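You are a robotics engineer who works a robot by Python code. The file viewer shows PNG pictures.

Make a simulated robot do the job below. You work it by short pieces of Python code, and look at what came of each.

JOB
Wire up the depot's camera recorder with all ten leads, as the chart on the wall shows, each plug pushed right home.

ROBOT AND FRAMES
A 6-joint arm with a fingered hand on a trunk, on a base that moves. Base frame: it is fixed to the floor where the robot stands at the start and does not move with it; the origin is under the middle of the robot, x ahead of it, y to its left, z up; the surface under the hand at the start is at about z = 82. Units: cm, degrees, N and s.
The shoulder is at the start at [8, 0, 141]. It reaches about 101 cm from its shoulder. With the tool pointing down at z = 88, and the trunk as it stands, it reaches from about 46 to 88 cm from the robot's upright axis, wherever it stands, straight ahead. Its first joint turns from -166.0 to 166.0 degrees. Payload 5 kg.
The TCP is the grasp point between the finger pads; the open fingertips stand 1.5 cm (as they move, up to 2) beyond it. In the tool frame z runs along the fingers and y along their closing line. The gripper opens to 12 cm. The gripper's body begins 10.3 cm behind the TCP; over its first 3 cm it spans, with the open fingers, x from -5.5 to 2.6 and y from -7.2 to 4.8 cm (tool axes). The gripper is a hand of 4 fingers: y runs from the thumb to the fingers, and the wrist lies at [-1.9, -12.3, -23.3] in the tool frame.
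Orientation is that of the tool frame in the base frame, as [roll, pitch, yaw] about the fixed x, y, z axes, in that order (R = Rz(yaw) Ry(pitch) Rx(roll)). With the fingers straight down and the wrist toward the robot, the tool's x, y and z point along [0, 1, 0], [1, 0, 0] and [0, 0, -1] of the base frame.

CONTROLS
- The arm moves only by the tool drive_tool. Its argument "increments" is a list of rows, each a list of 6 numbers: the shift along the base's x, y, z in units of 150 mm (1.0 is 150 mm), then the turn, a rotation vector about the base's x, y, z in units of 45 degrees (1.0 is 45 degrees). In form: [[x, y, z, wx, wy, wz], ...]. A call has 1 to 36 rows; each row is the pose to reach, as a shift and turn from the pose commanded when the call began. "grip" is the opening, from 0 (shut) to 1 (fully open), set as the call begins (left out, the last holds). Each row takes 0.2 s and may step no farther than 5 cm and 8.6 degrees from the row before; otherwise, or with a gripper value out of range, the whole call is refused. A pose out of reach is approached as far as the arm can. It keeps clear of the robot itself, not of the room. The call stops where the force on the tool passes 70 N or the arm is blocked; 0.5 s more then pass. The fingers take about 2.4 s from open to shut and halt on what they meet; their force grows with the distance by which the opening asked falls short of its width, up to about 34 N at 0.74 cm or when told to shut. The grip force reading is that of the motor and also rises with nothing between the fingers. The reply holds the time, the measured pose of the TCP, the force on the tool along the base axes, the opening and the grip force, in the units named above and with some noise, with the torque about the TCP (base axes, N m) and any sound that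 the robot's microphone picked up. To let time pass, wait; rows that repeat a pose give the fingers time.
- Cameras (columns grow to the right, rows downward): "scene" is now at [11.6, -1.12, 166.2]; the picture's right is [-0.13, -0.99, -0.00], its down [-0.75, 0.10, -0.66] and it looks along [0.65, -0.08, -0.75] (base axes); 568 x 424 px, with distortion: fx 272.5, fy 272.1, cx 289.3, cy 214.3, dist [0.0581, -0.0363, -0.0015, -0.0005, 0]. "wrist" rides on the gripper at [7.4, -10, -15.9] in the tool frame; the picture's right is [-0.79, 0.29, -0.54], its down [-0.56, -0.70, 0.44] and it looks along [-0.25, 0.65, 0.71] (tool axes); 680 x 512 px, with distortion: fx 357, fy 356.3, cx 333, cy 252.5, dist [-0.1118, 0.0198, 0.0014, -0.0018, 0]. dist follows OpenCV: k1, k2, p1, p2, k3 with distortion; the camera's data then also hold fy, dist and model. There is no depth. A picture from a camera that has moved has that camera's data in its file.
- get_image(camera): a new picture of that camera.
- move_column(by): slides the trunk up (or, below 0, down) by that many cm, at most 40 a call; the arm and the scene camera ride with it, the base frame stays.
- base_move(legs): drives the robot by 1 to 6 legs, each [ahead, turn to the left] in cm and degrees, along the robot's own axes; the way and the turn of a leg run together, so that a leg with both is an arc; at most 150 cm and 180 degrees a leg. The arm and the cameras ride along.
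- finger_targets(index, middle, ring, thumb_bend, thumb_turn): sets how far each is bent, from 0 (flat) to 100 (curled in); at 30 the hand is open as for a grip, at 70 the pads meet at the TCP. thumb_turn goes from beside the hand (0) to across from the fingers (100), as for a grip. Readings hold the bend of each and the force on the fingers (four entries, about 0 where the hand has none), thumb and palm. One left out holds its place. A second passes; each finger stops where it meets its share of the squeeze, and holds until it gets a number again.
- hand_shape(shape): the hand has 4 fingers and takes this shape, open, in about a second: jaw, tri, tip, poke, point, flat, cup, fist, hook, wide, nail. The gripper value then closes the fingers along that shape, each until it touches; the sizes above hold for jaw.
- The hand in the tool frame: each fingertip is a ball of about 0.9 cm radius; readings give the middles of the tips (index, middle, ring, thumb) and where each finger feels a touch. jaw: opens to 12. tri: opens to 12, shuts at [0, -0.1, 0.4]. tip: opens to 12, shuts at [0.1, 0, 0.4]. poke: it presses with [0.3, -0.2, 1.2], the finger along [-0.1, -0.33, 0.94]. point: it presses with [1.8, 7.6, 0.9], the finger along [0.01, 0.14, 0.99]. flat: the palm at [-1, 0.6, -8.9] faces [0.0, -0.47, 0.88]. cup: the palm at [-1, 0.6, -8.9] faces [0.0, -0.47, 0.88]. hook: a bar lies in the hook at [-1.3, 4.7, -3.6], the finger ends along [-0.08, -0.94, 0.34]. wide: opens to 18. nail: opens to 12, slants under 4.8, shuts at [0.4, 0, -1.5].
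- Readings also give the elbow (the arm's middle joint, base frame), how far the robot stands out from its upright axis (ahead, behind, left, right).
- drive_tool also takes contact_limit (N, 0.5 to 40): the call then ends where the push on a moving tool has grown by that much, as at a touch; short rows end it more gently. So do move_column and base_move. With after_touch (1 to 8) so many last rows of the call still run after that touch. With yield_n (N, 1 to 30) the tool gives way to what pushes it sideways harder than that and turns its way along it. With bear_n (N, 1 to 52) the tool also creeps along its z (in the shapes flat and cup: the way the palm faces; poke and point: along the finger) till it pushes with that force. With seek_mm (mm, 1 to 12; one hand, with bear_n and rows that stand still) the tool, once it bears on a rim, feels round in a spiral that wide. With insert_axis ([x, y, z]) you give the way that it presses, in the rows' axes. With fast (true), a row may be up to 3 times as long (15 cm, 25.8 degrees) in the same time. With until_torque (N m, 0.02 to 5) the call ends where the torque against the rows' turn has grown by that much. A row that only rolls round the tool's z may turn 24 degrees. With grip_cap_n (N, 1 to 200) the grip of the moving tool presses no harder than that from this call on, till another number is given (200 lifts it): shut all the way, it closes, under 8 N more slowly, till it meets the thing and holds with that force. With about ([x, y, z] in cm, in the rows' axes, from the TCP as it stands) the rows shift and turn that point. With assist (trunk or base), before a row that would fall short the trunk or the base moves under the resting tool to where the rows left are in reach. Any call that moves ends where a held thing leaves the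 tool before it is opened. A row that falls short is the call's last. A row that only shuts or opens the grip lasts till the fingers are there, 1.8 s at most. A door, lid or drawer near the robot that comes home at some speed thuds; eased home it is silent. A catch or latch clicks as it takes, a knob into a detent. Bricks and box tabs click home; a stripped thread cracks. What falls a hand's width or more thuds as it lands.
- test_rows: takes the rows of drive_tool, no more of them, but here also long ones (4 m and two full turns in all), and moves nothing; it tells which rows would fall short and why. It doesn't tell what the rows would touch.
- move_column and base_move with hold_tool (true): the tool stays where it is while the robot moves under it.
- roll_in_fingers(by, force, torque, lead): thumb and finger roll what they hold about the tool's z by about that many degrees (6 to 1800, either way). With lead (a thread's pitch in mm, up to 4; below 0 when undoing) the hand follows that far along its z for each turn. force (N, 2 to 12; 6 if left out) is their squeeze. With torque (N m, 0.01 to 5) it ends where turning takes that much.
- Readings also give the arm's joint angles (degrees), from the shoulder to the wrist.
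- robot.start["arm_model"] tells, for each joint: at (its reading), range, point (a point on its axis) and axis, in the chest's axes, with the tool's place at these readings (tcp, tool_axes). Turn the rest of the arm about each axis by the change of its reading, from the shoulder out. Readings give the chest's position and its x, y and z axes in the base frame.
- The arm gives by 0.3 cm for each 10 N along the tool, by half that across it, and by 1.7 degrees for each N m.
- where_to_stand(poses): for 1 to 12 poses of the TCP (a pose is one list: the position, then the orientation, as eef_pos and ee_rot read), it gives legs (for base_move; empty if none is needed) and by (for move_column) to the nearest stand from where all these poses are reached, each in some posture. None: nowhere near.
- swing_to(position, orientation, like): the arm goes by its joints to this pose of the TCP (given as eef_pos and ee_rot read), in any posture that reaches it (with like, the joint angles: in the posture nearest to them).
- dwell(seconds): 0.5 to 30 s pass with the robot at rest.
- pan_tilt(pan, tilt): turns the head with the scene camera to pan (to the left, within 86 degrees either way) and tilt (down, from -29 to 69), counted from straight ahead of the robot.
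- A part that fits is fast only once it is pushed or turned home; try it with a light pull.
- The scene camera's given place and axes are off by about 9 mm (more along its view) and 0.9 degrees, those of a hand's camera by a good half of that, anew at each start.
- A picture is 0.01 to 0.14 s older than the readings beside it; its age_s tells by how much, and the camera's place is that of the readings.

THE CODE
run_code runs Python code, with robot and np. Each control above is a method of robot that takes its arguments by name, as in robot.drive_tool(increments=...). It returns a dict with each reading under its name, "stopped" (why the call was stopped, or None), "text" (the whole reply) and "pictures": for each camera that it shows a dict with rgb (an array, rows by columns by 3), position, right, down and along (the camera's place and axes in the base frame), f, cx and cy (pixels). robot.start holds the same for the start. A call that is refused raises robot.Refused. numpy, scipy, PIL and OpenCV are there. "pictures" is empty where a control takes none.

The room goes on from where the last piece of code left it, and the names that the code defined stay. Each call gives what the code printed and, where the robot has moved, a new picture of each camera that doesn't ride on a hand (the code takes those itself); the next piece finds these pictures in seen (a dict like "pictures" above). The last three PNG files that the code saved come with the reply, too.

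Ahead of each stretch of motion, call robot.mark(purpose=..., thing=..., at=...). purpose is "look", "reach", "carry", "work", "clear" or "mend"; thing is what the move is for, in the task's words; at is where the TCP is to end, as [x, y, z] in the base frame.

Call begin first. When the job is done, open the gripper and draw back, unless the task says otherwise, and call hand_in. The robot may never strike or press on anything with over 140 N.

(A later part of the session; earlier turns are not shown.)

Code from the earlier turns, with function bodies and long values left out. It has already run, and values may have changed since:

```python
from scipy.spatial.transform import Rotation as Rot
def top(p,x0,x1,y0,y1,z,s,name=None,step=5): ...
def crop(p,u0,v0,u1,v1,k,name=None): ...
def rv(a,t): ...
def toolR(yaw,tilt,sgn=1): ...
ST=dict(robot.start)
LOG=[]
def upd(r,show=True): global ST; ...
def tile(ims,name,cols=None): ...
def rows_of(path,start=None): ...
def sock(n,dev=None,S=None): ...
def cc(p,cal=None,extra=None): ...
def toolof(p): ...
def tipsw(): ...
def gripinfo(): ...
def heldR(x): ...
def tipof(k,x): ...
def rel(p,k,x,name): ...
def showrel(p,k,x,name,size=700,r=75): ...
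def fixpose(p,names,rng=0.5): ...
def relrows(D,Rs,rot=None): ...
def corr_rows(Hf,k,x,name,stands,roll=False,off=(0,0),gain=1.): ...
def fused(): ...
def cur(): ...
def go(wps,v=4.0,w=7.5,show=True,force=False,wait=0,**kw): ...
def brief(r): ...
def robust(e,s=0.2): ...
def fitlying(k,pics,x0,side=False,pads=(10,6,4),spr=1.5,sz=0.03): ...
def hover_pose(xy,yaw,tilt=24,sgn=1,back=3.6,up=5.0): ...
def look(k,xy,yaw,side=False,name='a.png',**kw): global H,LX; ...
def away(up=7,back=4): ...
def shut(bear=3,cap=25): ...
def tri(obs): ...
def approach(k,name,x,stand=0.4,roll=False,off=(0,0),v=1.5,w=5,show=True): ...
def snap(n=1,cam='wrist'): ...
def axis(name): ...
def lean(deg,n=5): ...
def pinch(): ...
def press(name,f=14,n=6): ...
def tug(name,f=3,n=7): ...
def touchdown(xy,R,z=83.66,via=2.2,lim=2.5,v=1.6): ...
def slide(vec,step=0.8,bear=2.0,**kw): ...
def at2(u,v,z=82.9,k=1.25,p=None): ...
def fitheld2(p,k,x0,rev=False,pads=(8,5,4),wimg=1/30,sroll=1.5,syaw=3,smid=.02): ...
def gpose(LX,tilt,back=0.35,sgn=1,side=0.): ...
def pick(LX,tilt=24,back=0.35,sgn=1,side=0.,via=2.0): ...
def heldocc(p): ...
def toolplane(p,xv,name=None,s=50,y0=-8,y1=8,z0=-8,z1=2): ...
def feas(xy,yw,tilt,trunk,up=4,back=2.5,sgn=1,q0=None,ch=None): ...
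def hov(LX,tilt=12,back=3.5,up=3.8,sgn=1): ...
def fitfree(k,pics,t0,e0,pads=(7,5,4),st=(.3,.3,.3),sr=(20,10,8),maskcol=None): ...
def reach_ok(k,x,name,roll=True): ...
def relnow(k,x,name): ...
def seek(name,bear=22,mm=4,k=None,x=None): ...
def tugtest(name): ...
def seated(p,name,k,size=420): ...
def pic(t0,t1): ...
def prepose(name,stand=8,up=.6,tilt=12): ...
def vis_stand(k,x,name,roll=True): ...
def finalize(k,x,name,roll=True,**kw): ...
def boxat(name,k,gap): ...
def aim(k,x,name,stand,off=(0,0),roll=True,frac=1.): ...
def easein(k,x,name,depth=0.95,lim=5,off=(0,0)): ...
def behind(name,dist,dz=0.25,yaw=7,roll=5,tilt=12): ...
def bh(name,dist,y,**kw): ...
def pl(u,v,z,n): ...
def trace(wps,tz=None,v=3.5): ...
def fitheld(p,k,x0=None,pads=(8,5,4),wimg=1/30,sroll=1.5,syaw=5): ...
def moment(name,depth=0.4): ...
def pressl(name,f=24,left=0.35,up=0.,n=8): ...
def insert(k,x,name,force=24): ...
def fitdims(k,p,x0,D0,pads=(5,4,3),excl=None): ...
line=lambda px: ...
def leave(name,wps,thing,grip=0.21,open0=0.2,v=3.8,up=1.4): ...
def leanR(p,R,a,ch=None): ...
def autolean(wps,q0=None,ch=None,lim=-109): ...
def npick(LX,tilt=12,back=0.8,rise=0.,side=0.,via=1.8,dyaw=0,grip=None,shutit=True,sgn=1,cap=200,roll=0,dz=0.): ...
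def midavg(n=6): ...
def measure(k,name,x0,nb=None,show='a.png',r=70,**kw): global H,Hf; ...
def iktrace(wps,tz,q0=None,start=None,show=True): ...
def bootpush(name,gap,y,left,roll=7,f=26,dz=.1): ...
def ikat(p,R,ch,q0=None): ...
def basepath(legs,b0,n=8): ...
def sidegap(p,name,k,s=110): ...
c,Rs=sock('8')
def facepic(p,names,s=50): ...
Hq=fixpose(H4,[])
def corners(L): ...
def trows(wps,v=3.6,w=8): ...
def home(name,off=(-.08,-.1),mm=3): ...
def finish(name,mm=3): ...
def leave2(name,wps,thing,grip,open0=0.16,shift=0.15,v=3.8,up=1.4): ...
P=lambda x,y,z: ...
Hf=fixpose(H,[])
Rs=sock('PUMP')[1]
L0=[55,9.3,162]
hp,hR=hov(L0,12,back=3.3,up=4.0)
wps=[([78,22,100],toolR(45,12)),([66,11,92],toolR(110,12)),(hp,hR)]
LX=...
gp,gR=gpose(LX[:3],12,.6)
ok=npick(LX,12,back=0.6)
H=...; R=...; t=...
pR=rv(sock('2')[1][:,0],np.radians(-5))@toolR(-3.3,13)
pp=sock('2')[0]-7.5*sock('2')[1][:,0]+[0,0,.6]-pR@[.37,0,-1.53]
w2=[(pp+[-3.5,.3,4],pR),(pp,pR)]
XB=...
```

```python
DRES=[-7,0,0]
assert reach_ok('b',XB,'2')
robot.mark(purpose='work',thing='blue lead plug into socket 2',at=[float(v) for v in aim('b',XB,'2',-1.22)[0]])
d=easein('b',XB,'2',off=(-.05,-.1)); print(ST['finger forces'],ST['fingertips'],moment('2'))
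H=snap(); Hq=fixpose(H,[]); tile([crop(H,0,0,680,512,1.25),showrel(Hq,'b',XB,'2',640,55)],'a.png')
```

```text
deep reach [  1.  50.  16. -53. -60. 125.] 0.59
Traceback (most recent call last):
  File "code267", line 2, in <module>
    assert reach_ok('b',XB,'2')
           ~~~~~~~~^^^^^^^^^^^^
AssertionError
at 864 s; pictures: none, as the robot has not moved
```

```python
robot.mark(purpose='carry',thing='blue lead PUMP-2, second plug, to socket 2',at=[float(v) for v in cur()[0]])
upd(robot.move_column(by=-5,hold_tool=True))
XB=measure('b','2',XB[:6],nb=['2','1'],show=None); facepic(Hf,['2','1'],80).save('b.png')
assert reach_ok('b',XB,'2')
robot.mark(purpose='work',thing='blue lead plug into socket 2',at=[float(v) for v in aim('b',XB,'2',-1.22)[0]])
d=easein('b',XB,'2',off=(-.05,-.1)); print(ST['finger forces'],ST['fingertips'],moment('2'))
H=snap(); Hq=fixpose(H,[]); tile([crop(H,0,0,680,512,1.25),showrel(Hq,'b',XB,'2',640,55)],'a.png')
```

```text
t 865.7 pos [89.02, 6.89, 89.59] rot [174.7, -12.6, -2.1] F [-0.1, 0.9, 0.6] w 0.95 gf 15.4 | touch [[0.43, 0.63, -1.43], None, None, [0.25, -1.0, -1.54]]
moving? same 2
fix [] [0. 0. 0. 0. 0. 0.] cam-eef [ 0.054 -0.003  0.019]
mid [ 0.22 -0.18 -1.19] held [  0.904  -0.184  -1.155 -11.788   0.119   0.034] dims [2.66 1.51 1.23 1.23] rms 3.3 | tip rel [-4.268  0.221  0.46 ] ang [-5.115 -0.843  0.122]
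deep reach [  0.  37.  42. -47. -75. 108.] 0.00
t 868.9 pos [93.04, 6.45, 89.17] rot [172.4, -12.2, -2.2] F [-2.9, 0.5, 1.5] w 0.95 gf 30.3 | touch [[0.24, 0.64, -1.09], None, None, [0.28, -1.0, -1.14]] | STOP stopped in row 10: the force on the tool changed by as much as was asked; the commanded po
now [-0.262 -0.077 -0.036] [-0.1, -0.02, -0.09]
[28.6, 0.1, 0.0, 0.0, 26.0, 0.0] [[0.52, 1.32, -1.57], [-1.09, -0.22, -6.89], [-3.27, -0.52, -7.74], [0.25, -1.71, -1.69]] (array([-2.924,  0.331,  1.5  ]), array([-0.1  ,  0.071, -0.115]))
fix [] [0. 0. 0. 0. 0. 0.] cam-eef [-0.045 -0.235 -0.072]
at 869 s; pictures: scene, b.png, a.png
```

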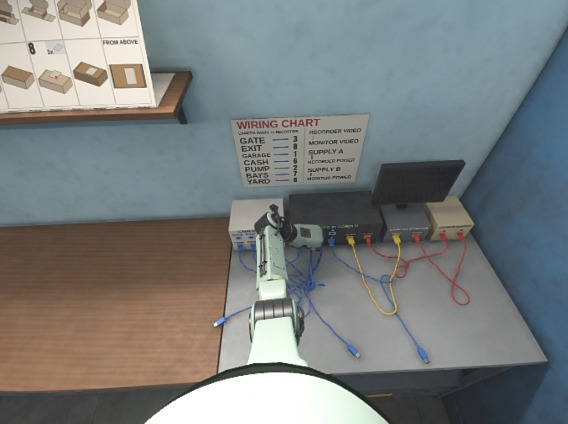

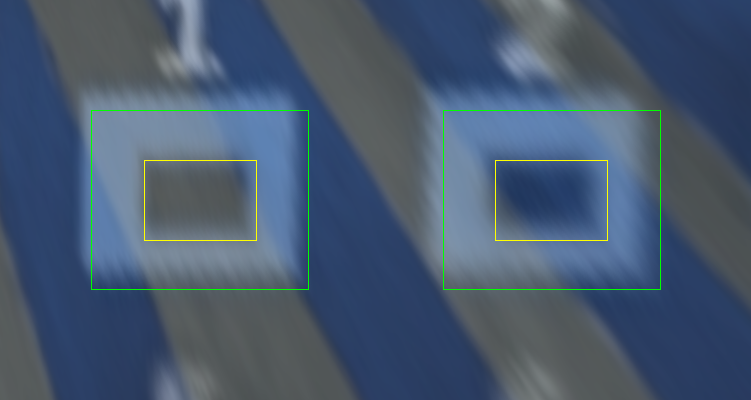

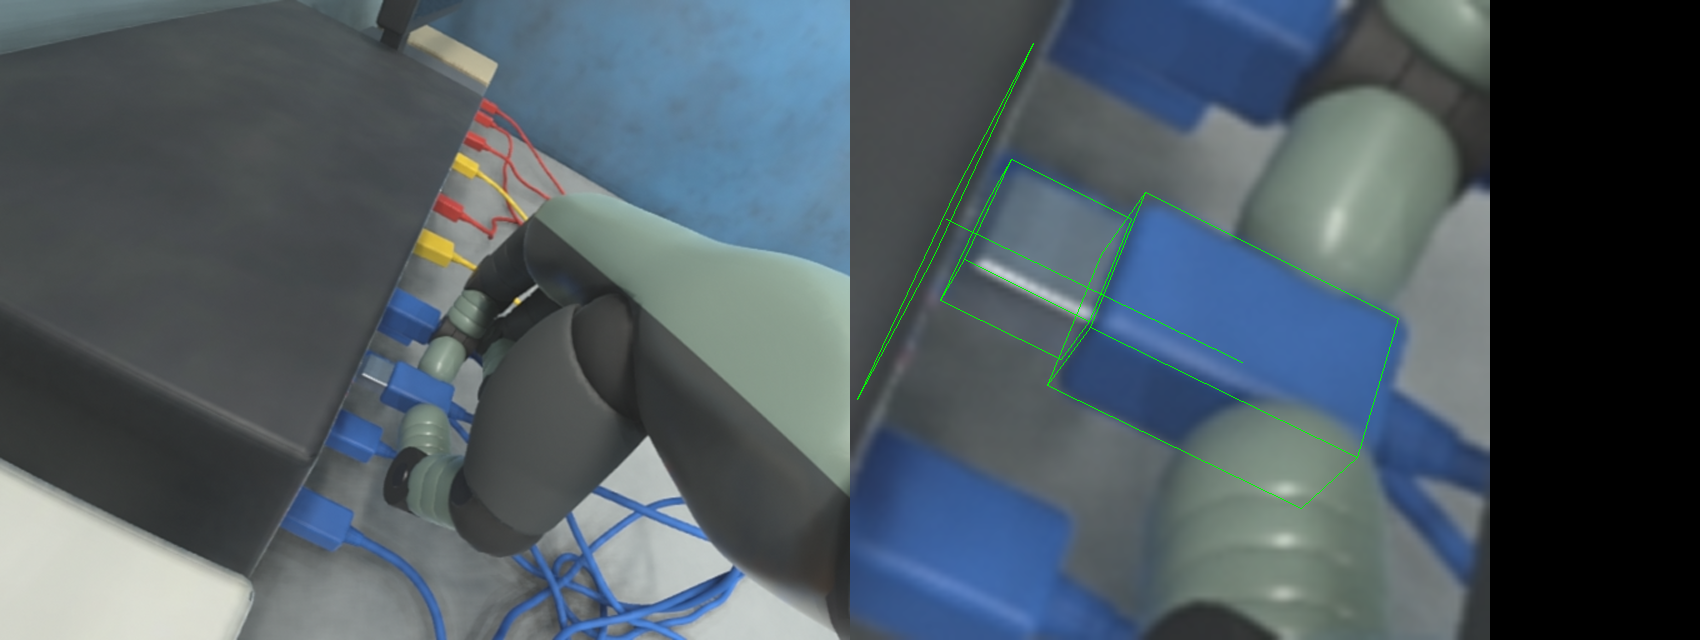

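```python
DRES=[-7,0,-7]
st=toolof(Hq); path=[aim('b',XB,'2',s,(-.05,-.08)) for s in (.4,.4,.25,.1,-.05,-.2,-.35,-.5,-.65,-.8,-.95)]
DRES=[-7,0,-3.5]; path[0]=aim('b',XB,'2',.4,(-.05,-.08)); DRES=[-7,0,-7]
r=upd(robot.drive_tool(increments=[[float(v) for v in row] for row in rows_of(path,st)],contact_limit=6)); print(relnow('b',XB,'2'),moment('2'),ST['finger forces'])
H=snap(); Hq=fixpose(H,[]); tile([crop(H,0,0,680,512,1.25),showrel(Hq,'b',XB,'2',640,55)],'a.png')
```

```text
t 871.0 pos [93.43, 6.65, 89.08] rot [173.2, -11.2, -8.7] F [-1.0, 0.5, 0.5] w 0.9 gf 28.6 | touch [[0.11, 0.54, -0.92], None, None, [-0.01, -1.04, -1.19]] | STOP stopped in row 8: the force on the tool changed by as much as was asked; the commanded pos
[ 0.235 -0.068 -0.177] (array([-1.027,  0.441,  0.5  ]), array([-0.014,  0.031, -0.015])) [24.8, 0.0, 0.0, 0.1, 25.0, 0.0]
fix [] [0. 0. 0. 0. 0. 0.] cam-eef [ 0.133  0.07  -0.066]
at 871 s; pictures: scene, a.png
```

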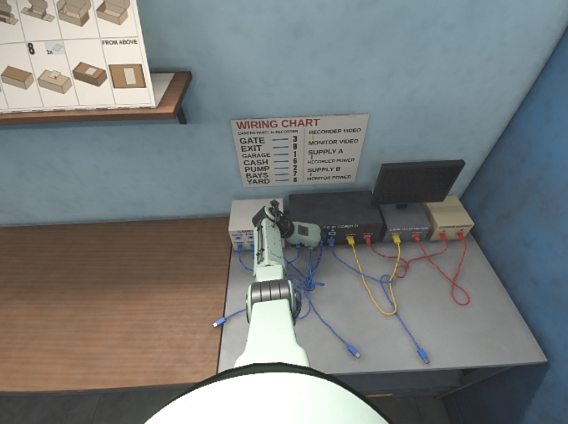

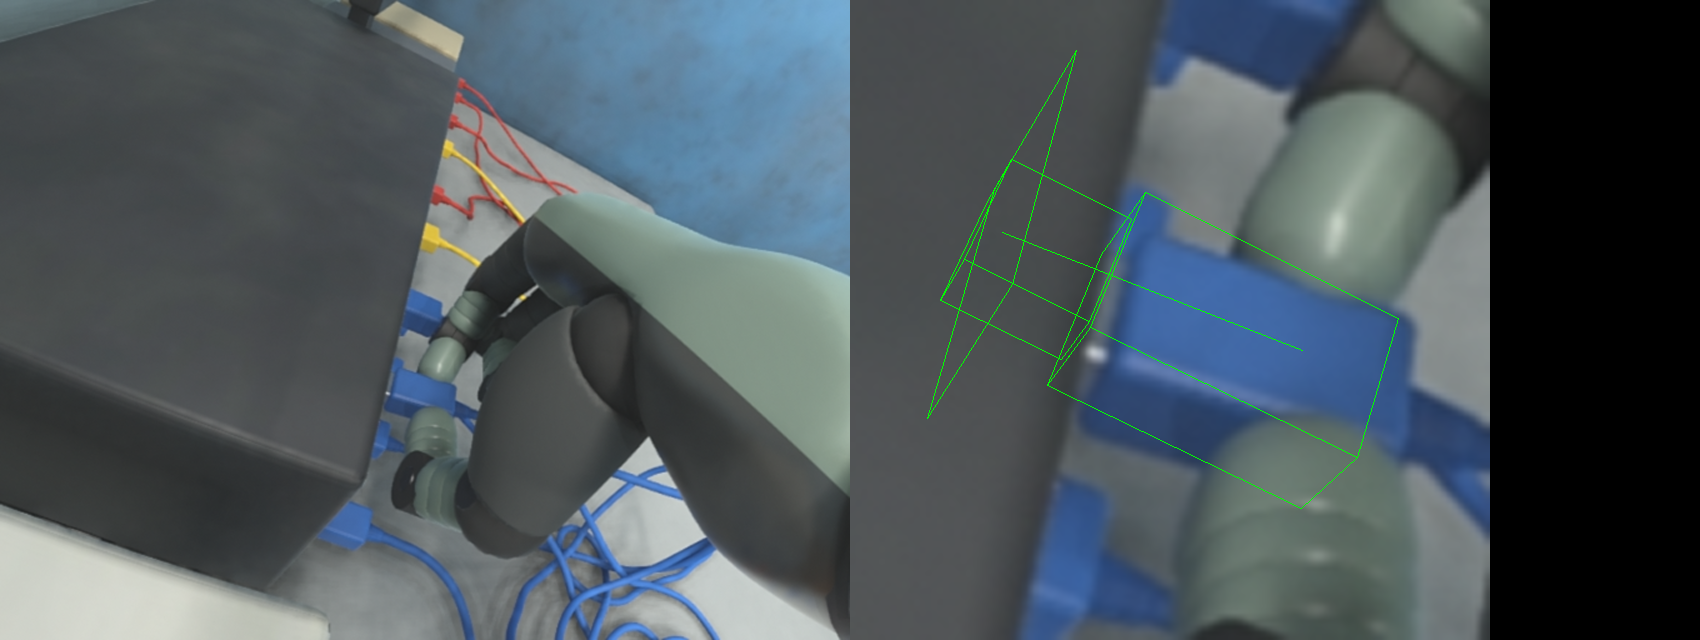

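```python
print(ST['fingertips'])
H=snap(5); Hq=fixpose(H,[]); ims=[]
for dx,dy,dz,yw,pt in ((-.15,-.2,0,9,0),(-.15,-.15,.1,8,3),(-.18,-.27,-.05,11,-3)):
    X=XB.copy(); X[0]+=dx; X[1]+=dy; X[2]+=dz; X[4]+=yw; X[3]+=pt; ims.append(showrel(Hq,'b',X,'2',600,48)); print(rel(Hq,'b',X,'2'))
tile(ims,'a.png')
```

```text
[[0.52, 1.32, -1.57], [-1.09, -0.22, -6.89], [-3.27, -0.52, -7.74], [0.01, -1.7, -1.78]]
fix [] [0. 0. 0. 0. 0. 0.] cam-eef [ 0.133  0.07  -0.066]
(array([ 0.125,  0.542, -0.275]), array([-6.408,  1.537,  2.391]))
(array([ 0.138,  0.45 , -0.23 ]), array([-6.858, -1.524,  1.742]))
(array([ 0.083,  0.695, -0.38 ]), array([-5.79 ,  4.687,  4.066]))
at 871 s; pictures: a.png
```

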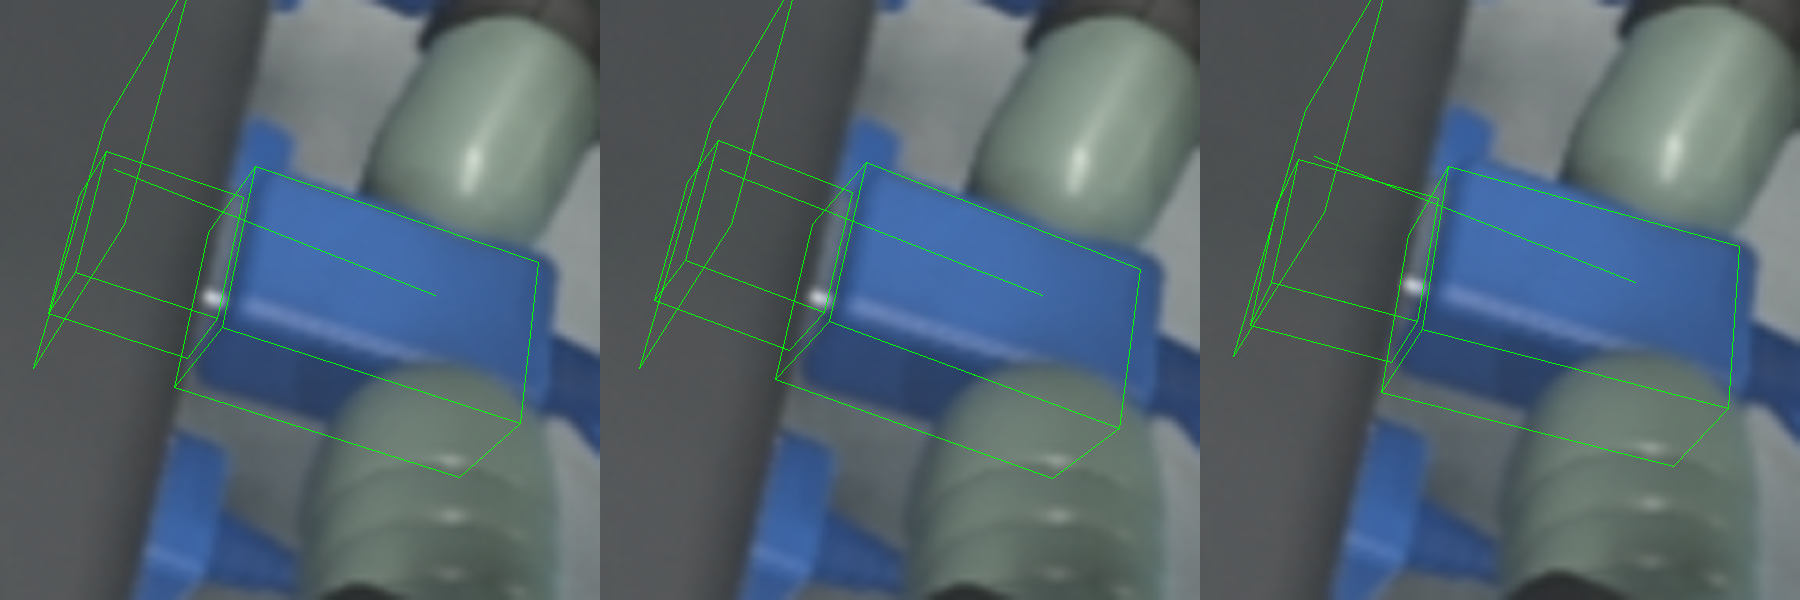

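```python
X=XB.copy(); X[0]-=.3; X[1]-=.15; X[4]+=9.5
DRES=[-7,0,0]; p1,R1=aim('b',X,'2',4.0,(.7,.2))
robot.mark(purpose='mend',thing='blue plug turned in the pinch: measure it again',at=[float(v) for v in p1])
t,R=cur(); go([(t+sock('2')[1]@[-1,0,.05],R),(p1,R1)],v=1.5,show=False); brief(ST)
XB=measure('b','2',X[:6],nb=['2','1'],syaw=15); print(ST['fingertips'])
```

```text
t 872.3 pos [89.45, 7.31, 89.43] rot [173.1, -13.2, -11.5] F [0.2, -0.2, 0.0] w 1.01 gf 15.3 | touch [[0.33, 0.6, -1.23], None, None, [0.21, -0.91, -1.51]]
moving? same 1
fix [] [0. 0. 0. 0. 0. 0.] cam-eef [0.095 0.044 0.101]
mid [ 0.22 -0.19 -1.2 ] held [  0.719  -0.269  -1.09  -16.863   8.582  -0.103] dims [2.64 1.52 1.24 1.22] rms 2.9 | tip rel [-3.986  0.634 -0.012] ang [-6.244  4.474 -1.74 ]
[[0.55, 1.2, -1.48], [-1.0, -0.16, -7.07], [-3.32, -0.43, -7.76], [0.15, -1.66, -1.71]]
at 872 s; pictures: scene, a.png
```

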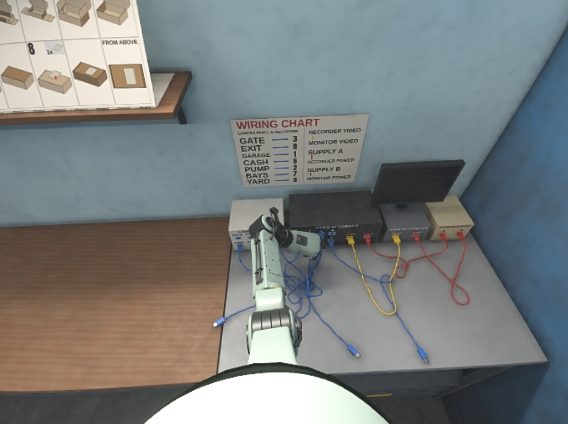

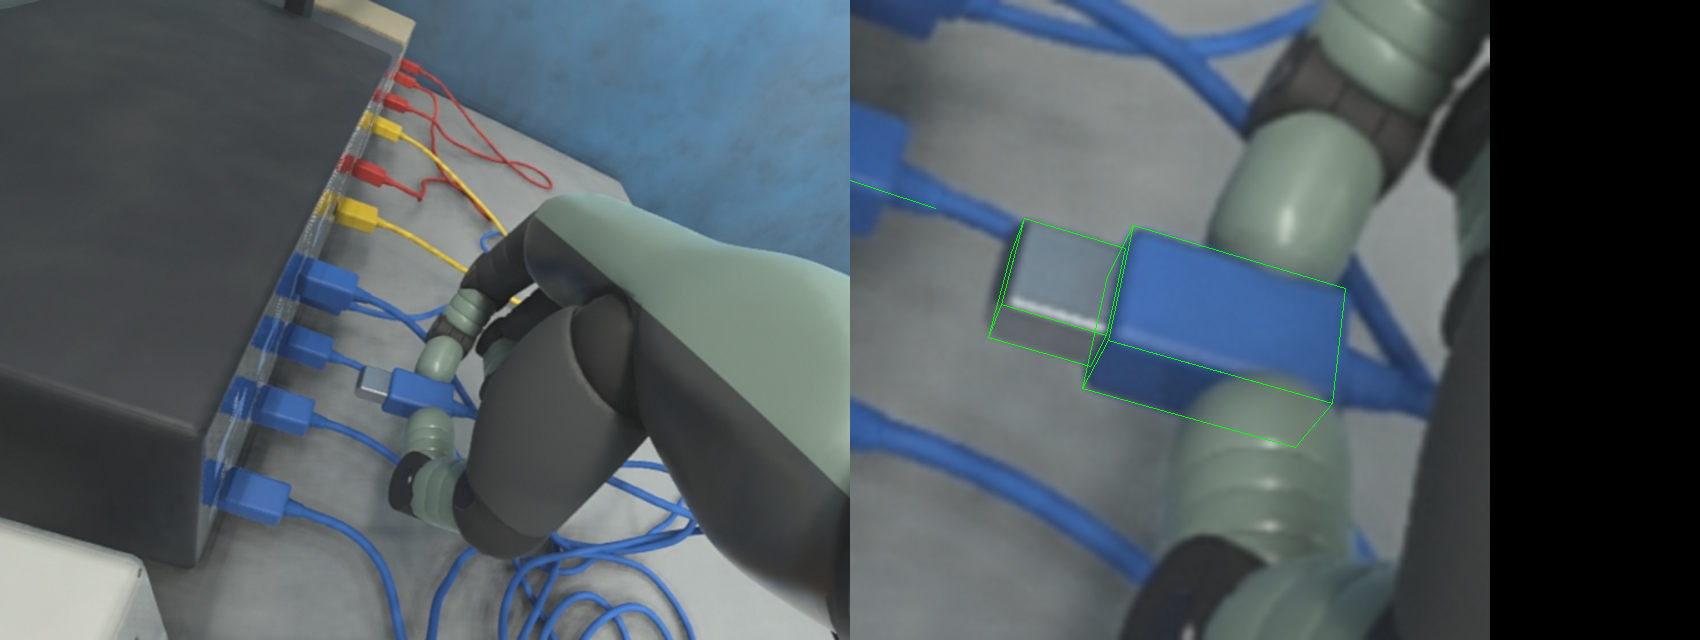

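```python
DRES=[-5.5,9,-4]
assert reach_ok('b',XB,'2')
c,Rs=sock('2')
for s in (0,-.5):
    p,R=aim('b',XB,'2',s); print('knuckle',(Rs.T@(p+R@[.45,3.6,-1.85]-c)).round(2),'thumb knuckle',(Rs.T@(p+R@[.1,-3.2,-2.2]-c)).round(2),Rot.from_matrix(R).as_euler('xyz',degrees=True).round(1))
robot.mark(purpose='work',thing='blue lead plug into socket 2',at=[float(v) for v in aim('b',XB,'2',-.7)[0]])
d=easein('b',XB,'2',off=(-.08,-.1),lim=4); print(ST['finger forces'],ST['fingertips'],moment('2'))
H=snap(); Hq=fixpose(H,[]); tile([crop(H,0,0,680,512,1.25),showrel(Hq,'b',XB,'2',640,55)],'a.png')
```

```text
deep reach [ -0.  57.  16. -47. -72. 128.] 1.38
Traceback (most recent call last):
  File "code272", line 2, in <module>
    assert reach_ok('b',XB,'2')
           ~~~~~~~~^^^^^^^^^^^^
AssertionError
at 872 s; pictures: none, as the robot has not moved
```

```python
upd(robot.move_column(by=-5,hold_tool=True))
XB=measure('b','2',XB[:6],nb=['2','1'],syaw=15,show=None)
assert reach_ok('b',XB,'2')
c,Rs=sock('2')
for s in (0,-.5):
    p,R=aim('b',XB,'2',s); print('knuckle',(Rs.T@(p+R@[.45,3.6,-1.85]-c)).round(2),'thumb knuckle',(Rs.T@(p+R@[.1,-3.2,-2.2]-c)).round(2),Rot.from_matrix(R).as_euler('xyz',degrees=True).round(1))
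robot.mark(purpose='work',thing='blue lead plug into socket 2',at=[float(v) for v in aim('b',XB,'2',-.7)[0]])
d=easein('b',XB,'2',off=(-.08,-.1),lim=4); print(ST['finger forces'],ST['fingertips'],moment('2'))
H=snap(); Hq=fixpose(H,[]); tile([crop(H,0,0,680,512,1.25),showrel(Hq,'b',XB,'2',640,55)],'a.png')
```

```text
t 873.5 pos [89.61, 7.49, 89.52] rot [173.0, -13.1, -11.3] F [0.0, 0.3, 0.4] w 1.01 gf 15.1 | touch [[0.33, 0.56, -1.21], None, None, [0.21, -0.99, -1.53]]
moving? same 1
fix [] [0. 0. 0. 0. 0. 0.] cam-eef [-0.084 -0.085 -0.065]
mid [ 0.24 -0.19 -1.26] held [  0.711  -0.268  -1.082 -16.97    8.406  -0.099] dims [2.64 1.52 1.24 1.22] rms 3.2 | tip rel [-3.926  0.751 -0.026] ang [-6.225  4.719 -1.795]
deep reach [ -0.  44.  37. -44. -88. 112.] 0.01
knuckle [-3.62 -3.43  1.56] thumb knuckle [-2.66  3.3   1.07] [173.3  -8.8 -13.8]
knuckle [-3.12 -3.43  1.56] thumb knuckle [-2.16  3.3   1.07] [173.3  -8.8 -13.8]
t 876.7 pos [93.26, 6.25, 89.55] rot [173.1, -8.6, -13.8] F [-0.3, -0.8, -0.1] w 0.85 gf 24.0 | touch [[0.25, 0.55, -1.09], None, None, [0.01, -0.97, -1.26]] | STOP stopped in row 12: the force on the tool changed by as much as was asked; the commanded po
now [-0.016 -0.34  -0.237] [0.02, 0.02, 0.02]
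[21.0, 0.0, 0.0, 0.0, 21.3, 0.0] [[0.47, 1.24, -1.48], [-1.11, -0.29, -6.96], [-3.31, -0.53, -7.68], [-0.08, -1.79, -1.65]] (array([-0.253, -0.816, -0.1  ]), array([0.011, 0.02 , 0.048]))
fix [] [0. 0. 0. 0. 0. 0.] cam-eef [ 0.168  0.042 -0.082]
at 877 s; pictures: scene, a.png
```

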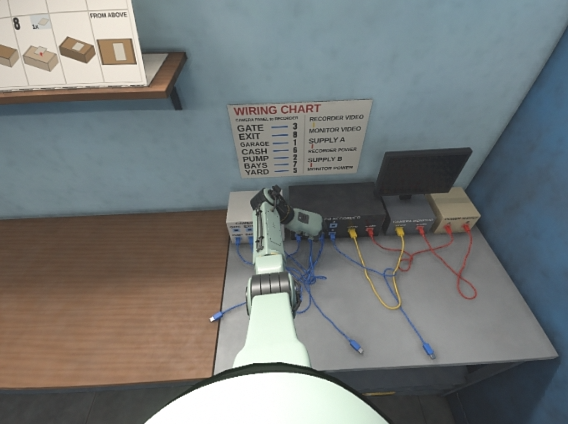

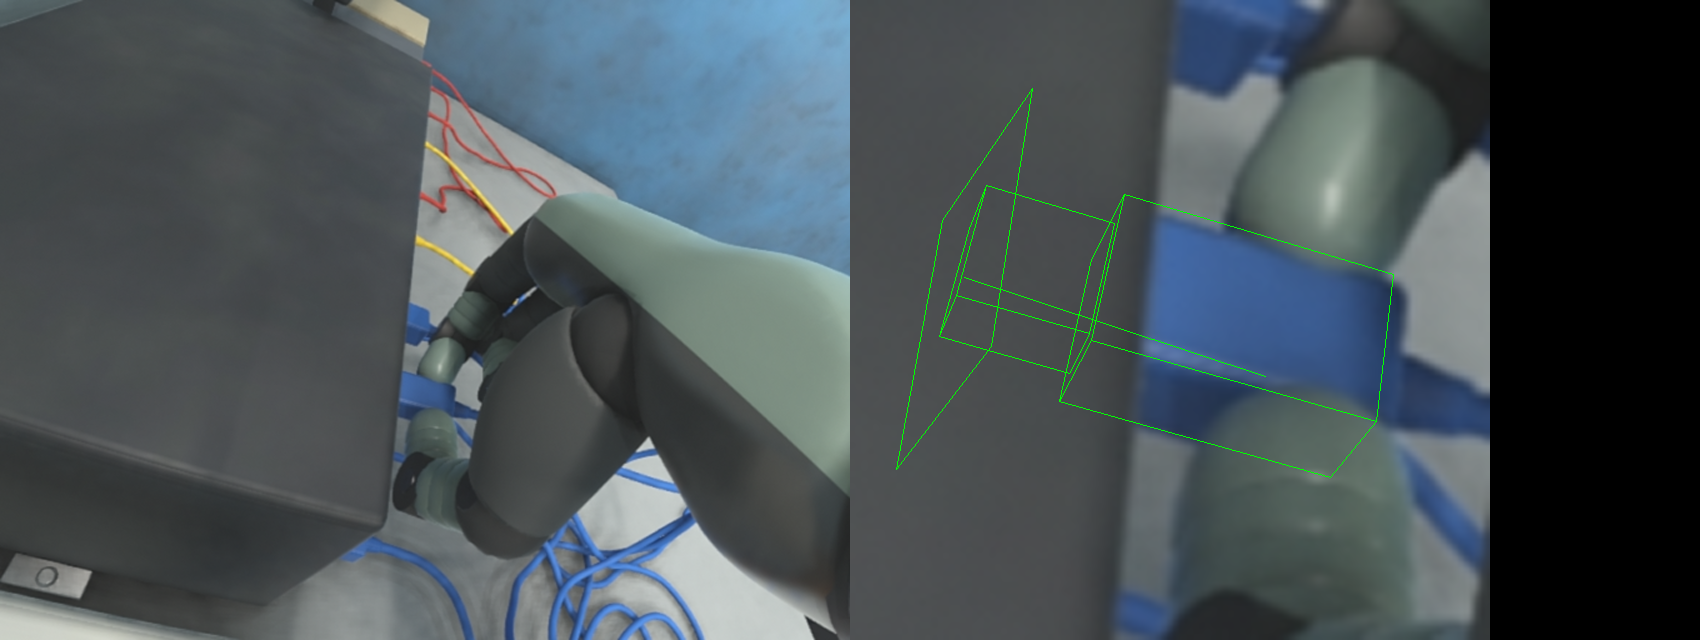

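```python
X=XB.copy(); X[0]-=.1; X[1]-=.08; X[4]+=2; XB=X
upd(robot.drive_tool(increments=relrows([[-.1,.05,.1],[-.08,.08,.18]],Rs)))
r=seek('2',12,4,'b',XB); print(relnow('b',XB,'2'),moment('2'),ST['finger forces'],ST['fingertips'])
H=snap(); Hq=fixpose(H,[]); tile([crop(H,0,0,680,512,1.25),showrel(Hq,'b',XB,'2',640,55)],'a.png'); S=snap(8,'scene'); crop(S,270,200,350,270,12,'b.png')
```

```text
t 877.3 pos [93.27, 6.43, 89.81] rot [173.1, -8.6, -13.8] F [-0.8, 1.3, -0.2] w 0.79 gf 15.3 | touch [[0.5, 0.64, -1.21], None, None, [0.25, -1.01, -1.39]]
t 894.4 pos [93.93, 6.68, 90.12] rot [175.3, -8.8, -17.3] F [-13.0, 1.2, 0.5] w 0.76 gf 34.2 | mean force [-6.03, 1.54, -0.4] | touch [[0.24, 0.66, -1.26], None, None, [0.12, -0.97, -1.42]] | the tool went since the first touch [0.45, 0.37, 0.38]
[0.48  0.149 0.423] (array([-13.048,   0.442,   0.5  ]), array([-0.042, -0.056,  0.023])) [31.6, 0.0, 0.1, 0.1, 30.3, 0.0] [[0.38, 1.24, -1.45], [-1.2, -0.33, -6.98], [-3.37, -0.5, -7.79], [-0.1, -1.6, -1.63]]
moving? same 1
fix [] [0. 0. 0. 0. 0. 0.] cam-eef [0.025 0.118 0.083]
at 894 s; pictures: scene, a.png, b.png
```

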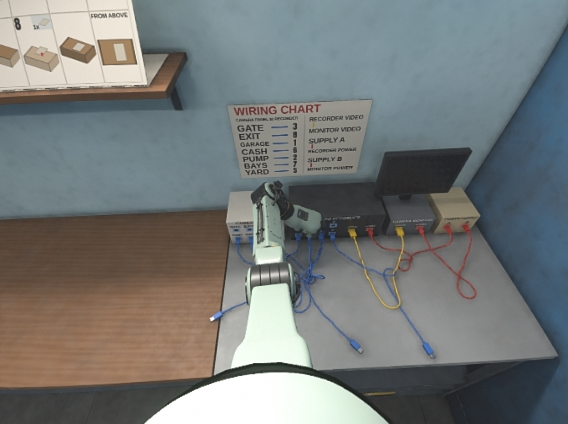

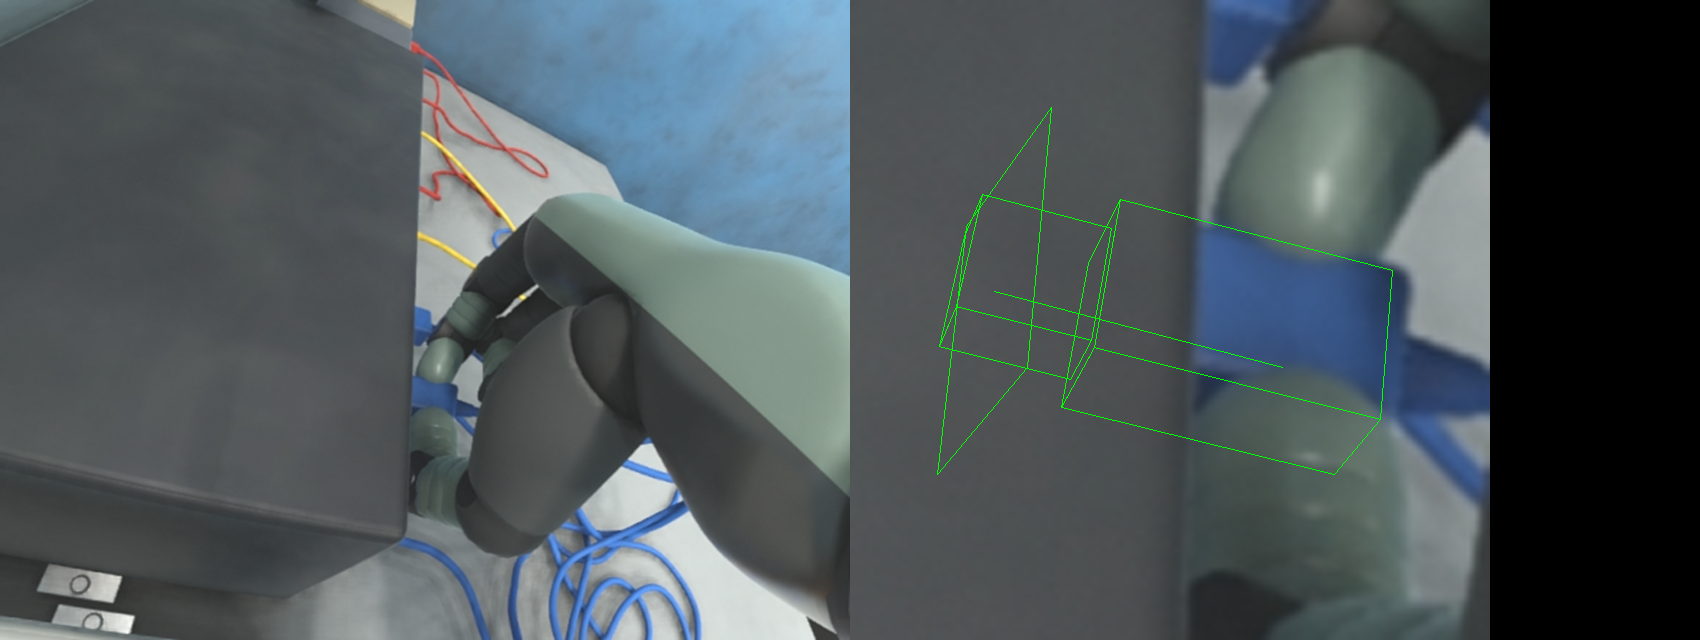

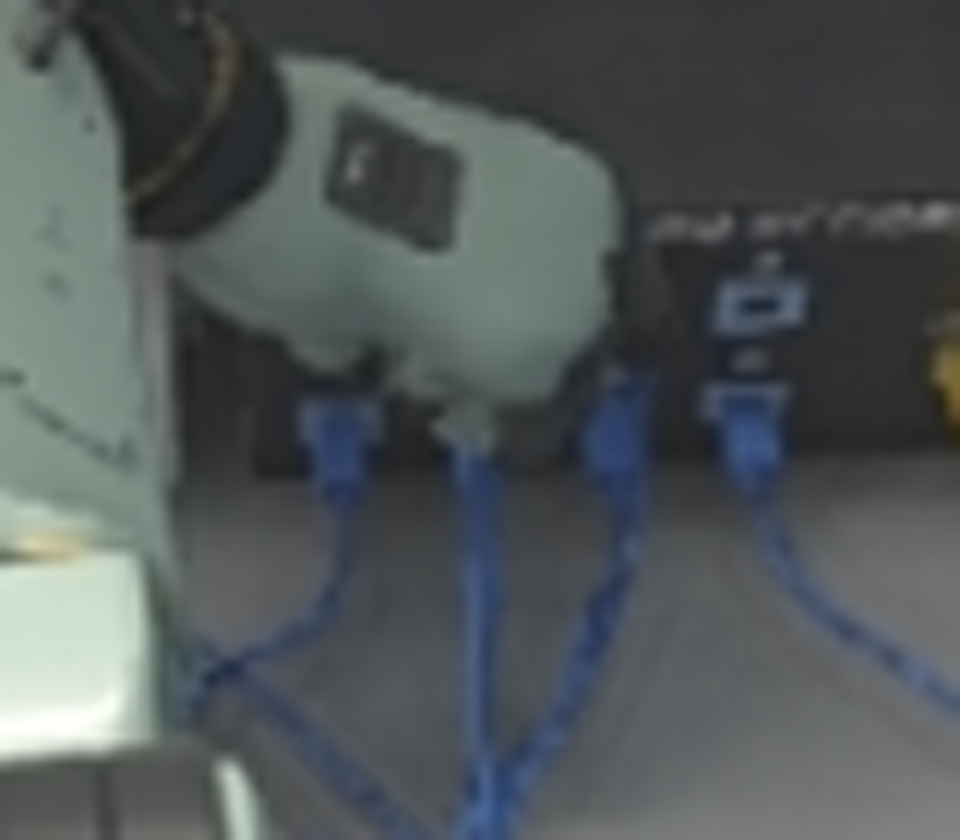

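```python
rows=relrows([[0,-.03*min(i+1,6)/6,-.62*min(i+1,6)/6] for i in range(9)],Rs)
r=upd(robot.drive_tool(increments=rows,bear_n=10,insert_axis=axis('2'))); print(relnow('b',XB,'2'),moment('2'),ST['finger forces'],ST['fingertips'])
t,R=cur(); print([(Rs.T@(t+R@np.array(v)-c)).round(2) for v in (ST['fingertips'][0],ST['fingertips'][3],[.4,3.6,-1.85])])
H=snap(); Hq=fixpose(H,[]); tile([crop(H,0,0,680,512,1.25),showrel(Hq,'b',XB,'2',640,55)],'a.png')
```

```text
t 896.3 pos [93.96, 6.87, 89.88] rot [175.5, -9.1, -17.1] F [-11.1, 2.6, 4.0] w 0.81 gf 34.5 | mean force [-10.27, 1.53, 4.2] | touch [[0.39, 0.6, -1.37], None, None, [0.03, -1.11, -1.52]]
[0.582 0.267 0.122] (array([-11.232,   1.95 ,   4.   ]), array([ 0.002, -0.035, -0.038])) [32.8, 0.0, 0.1, 0.0, 32.4, 0.0] [[0.57, 1.12, -1.49], [-1.2, -0.33, -6.98], [-3.37, -0.5, -7.79], [0.02, -1.61, -1.63]]
[array([-2.39, -0.89,  1.  ]), array([-2.25,  1.89,  0.84]), array([-3.22, -3.2 ,  1.52])]
moving? same 2
fix [] [0. 0. 0. 0. 0. 0.] cam-eef [ 0.193 -0.056 -0.083]
at 896 s; pictures: scene, a.png
```

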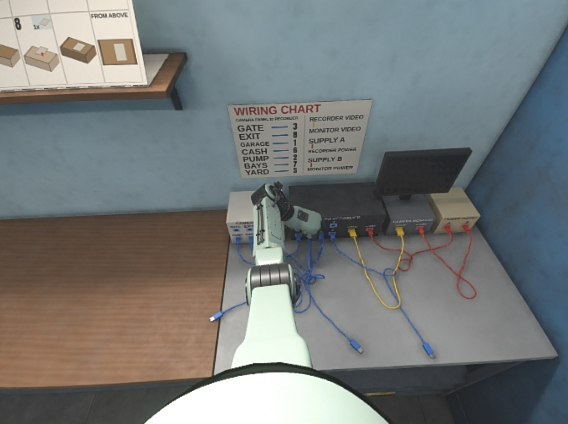

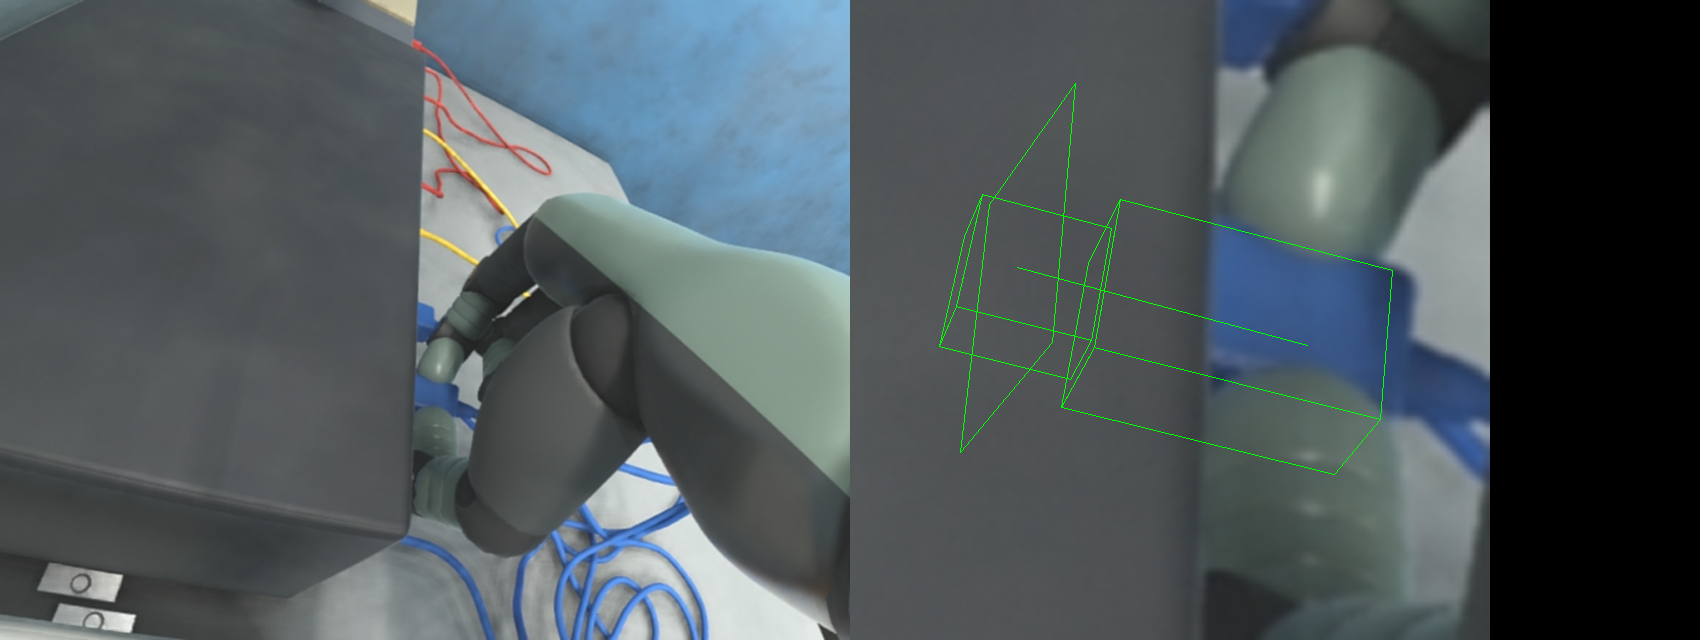

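```python
rows=relrows([[0,-.55*min(i+1,6)/6,-.45*min(i+1,6)/6] for i in range(10)],Rs)
r=upd(robot.drive_tool(increments=rows,bear_n=13,insert_axis=axis('2'))); print(relnow('b',XB,'2'),moment('2'),ST['finger forces'],ST['fingertips'])
t,R=cur(); print([(Rs.T@(t+R@np.array(v)-c)).round(2) for v in (ST['fingertips'][0],ST['fingertips'][3],[.4,3.6,-1.85])])
H=snap(); Hq=fixpose(H,[]); tile([crop(H,0,0,680,512,1.25),showrel(Hq,'b',XB,'2',640,55)],'a.png')
```

```text
t 898.7 pos [93.95, 6.6, 89.57] rot [175.4, -9.4, -16.9] F [-12.5, 10.2, 7.2] w 0.87 gf 34.0 | mean force [-11.76, 8.72, 7.34] | touch [[0.29, 0.55, -1.31], None, None, [0.27, -1.08, -1.17]]
[ 0.547 -0.015 -0.178] (array([-13.072,   9.456,   7.2  ]), array([ 0.081, -0.029, -0.161])) [30.0, 0.0, 0.0, 0.0, 37.0, 0.0] [[0.57, 1.12, -1.49], [-1.2, -0.33, -6.98], [-3.37, -0.5, -7.79], [-0.13, -1.71, -1.75]]
[array([-2.42, -1.18,  0.69]), array([-2.43,  1.74,  0.61]), array([-3.25, -3.5 ,  1.22])]
fix [] [0. 0. 0. 0. 0. 0.] cam-eef [ 0.115 -0.11  -0.084]
at 899 s; pictures: scene, a.png
```

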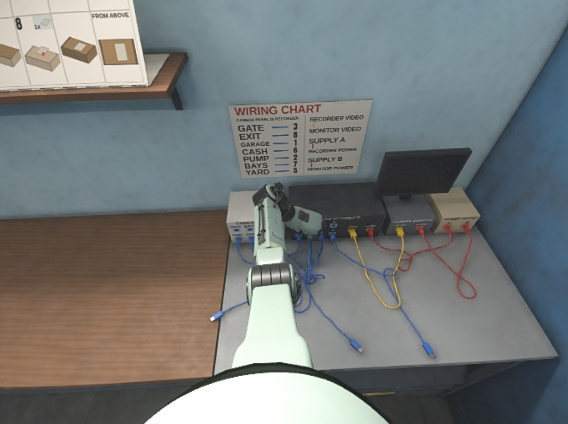

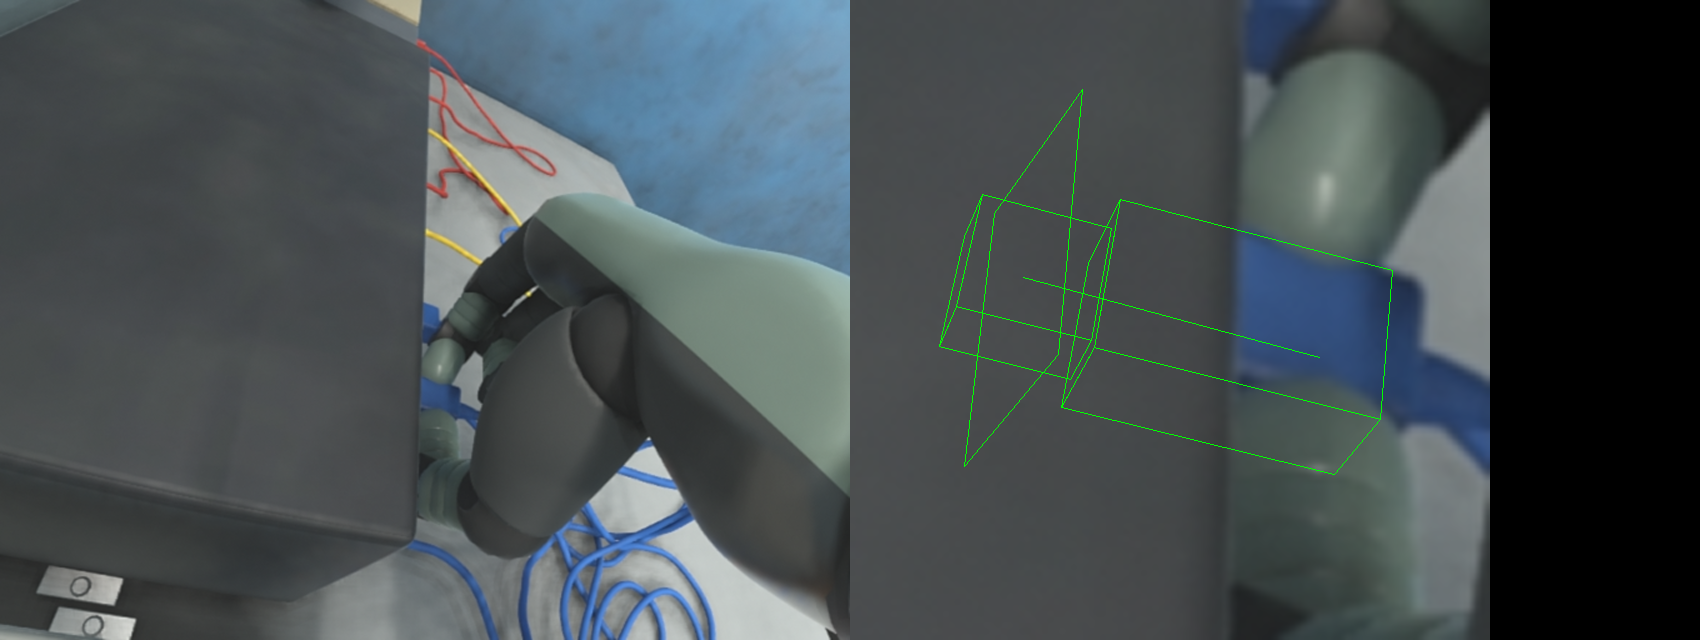

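```python
def wig(name,dy,dz,drot,f,n=5,hold=4):
    c,Rs=sock(name); t,R=cur(); ab=c+Rs[:,0]*.3-t
    rows=[[float(v) for v in np.r_[Rs@np.array([0,dy,dz])*k/15,Rs@np.array(drot,float)*k/45]] for k in [min(1,(i+1)/n) for i in range(n+hold)]]
    r=upd(robot.drive_tool(increments=rows,bear_n=f,insert_axis=axis(name),about=[float(v) for v in ab])); print(relnow('b',XB,name),moment(name),ST['finger forces'],ST['fingertips'][0],ST['fingertips'][3])
    t,R=cur(); print([(Rs.T@(t+R@np.array(v)-c)).round(2) for v in (ST['fingertips'][0],ST['fingertips'][3],[.4,3.6,-1.85])]); return r
wig('2',.22,.08,[0,0,4.5],14)
H=snap(); Hq=fixpose(H,[]); tile([crop(H,0,0,680,512,1.25),showrel(Hq,'b',XB,'2',640,55)],'a.png')
```

```text
t 900.8 pos [93.98, 6.34, 89.51] rot [175.3, -9.4, -12.8] F [-14.7, 6.8, 5.7] w 0.85 gf 34.1 | mean force [-13.29, 6.92, 5.21] | touch [[0.33, 0.59, -1.45], None, None, [0.07, -1.09, -1.27]]
[ 0.562  0.079 -0.256] (array([-15.07 ,   5.934,   5.7  ]), array([ 0.002,  0.034, -0.259])) [36.4, 0.0, 0.0, 0.0, 33.9, 0.1] [0.57, 1.12, -1.49] [-0.13, -1.71, -1.75]
[array([-2.32, -1.3 ,  0.62]), array([-2.53,  1.62,  0.54]), array([-2.97, -3.66,  1.14])]
moving? same 2
fix [] [0. 0. 0. 0. 0. 0.] cam-eef [ 0.1    0.164 -0.112]
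at 901 s; pictures: scene, a.png
```

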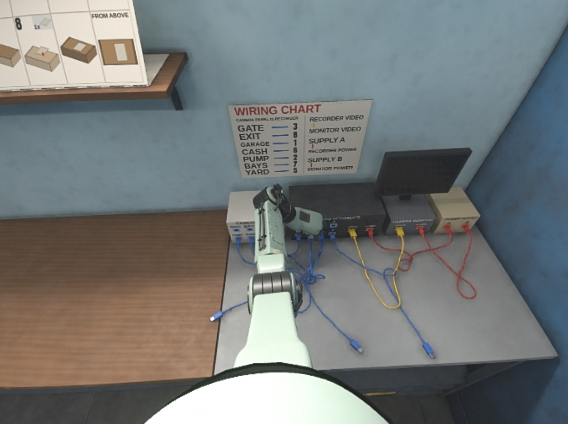

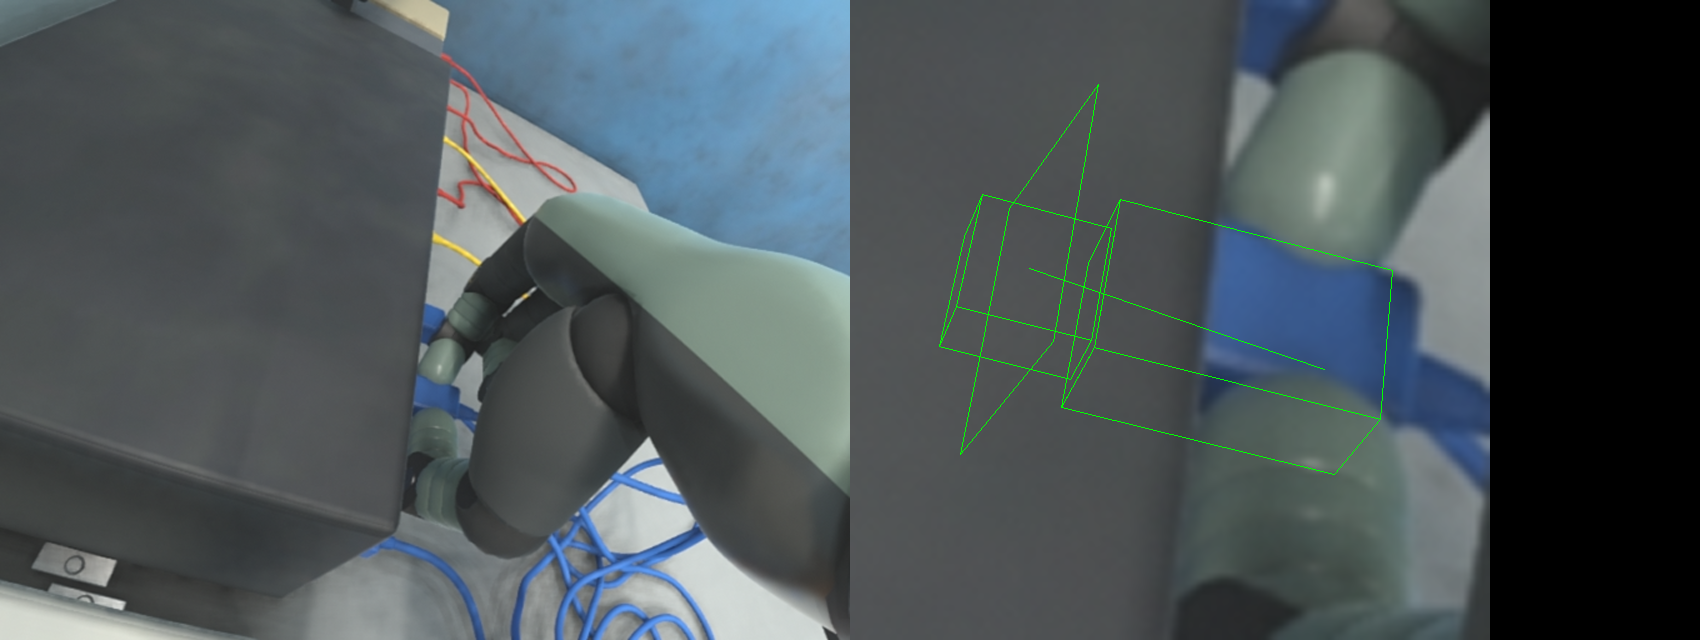

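```python
c,Rs=sock('2'); t,R=cur(); ab=c+Rs[:,0]*.3-t
rows=[[float(v) for v in np.r_[Rs@np.array([0,-.05,.08])*k/15,Rs@np.array([-4.2,0,-3.5])*k/45]] for k in [min(1,(i+1)/4) for i in range(10)]]
r=upd(robot.drive_tool(increments=rows,bear_n=8,insert_axis=axis('2'),about=[float(v) for v in ab],grip=0,grip_cap_n=12)); print(relnow('b',XB,'2'),moment('2'),ST['finger forces'])
t,R=cur(); print([(Rs.T@(t+R@np.array(v)-c)).round(2) for v in (ST['fingertips'][0],ST['fingertips'][3],[.4,3.6,-1.85])])
H=snap(); Hq=fixpose(H,[]); tile([crop(H,0,0,680,512,1.25),showrel(Hq,'b',XB,'2',640,55)],'a.png')
```

```text
t 903.0 pos [94.09, 6.51, 89.36] rot [171.4, -10.1, -15.1] F [-6.4, 2.7, 1.5] w 0.88 gf 11.6 | mean force [-7.46, 2.76, 1.86] | touch [[0.42, 0.63, -1.54], None, None, [0.31, -1.08, -1.1]]
[ 0.632  0.027 -0.341] (array([-6.546,  2.323,  1.5  ]), array([ 0.12 , -0.021,  0.031])) [12.4, 0.0, 0.0, 0.0, 14.3, 0.0]
[array([-2.4 , -1.26,  0.54]), array([-2.38,  1.78,  0.34]), array([-3.09, -3.42,  1.31])]
fix [] [0. 0. 0. 0. 0. 0.] cam-eef [-0.004 -0.072  0.061]
at 903 s; pictures: scene, a.png
```

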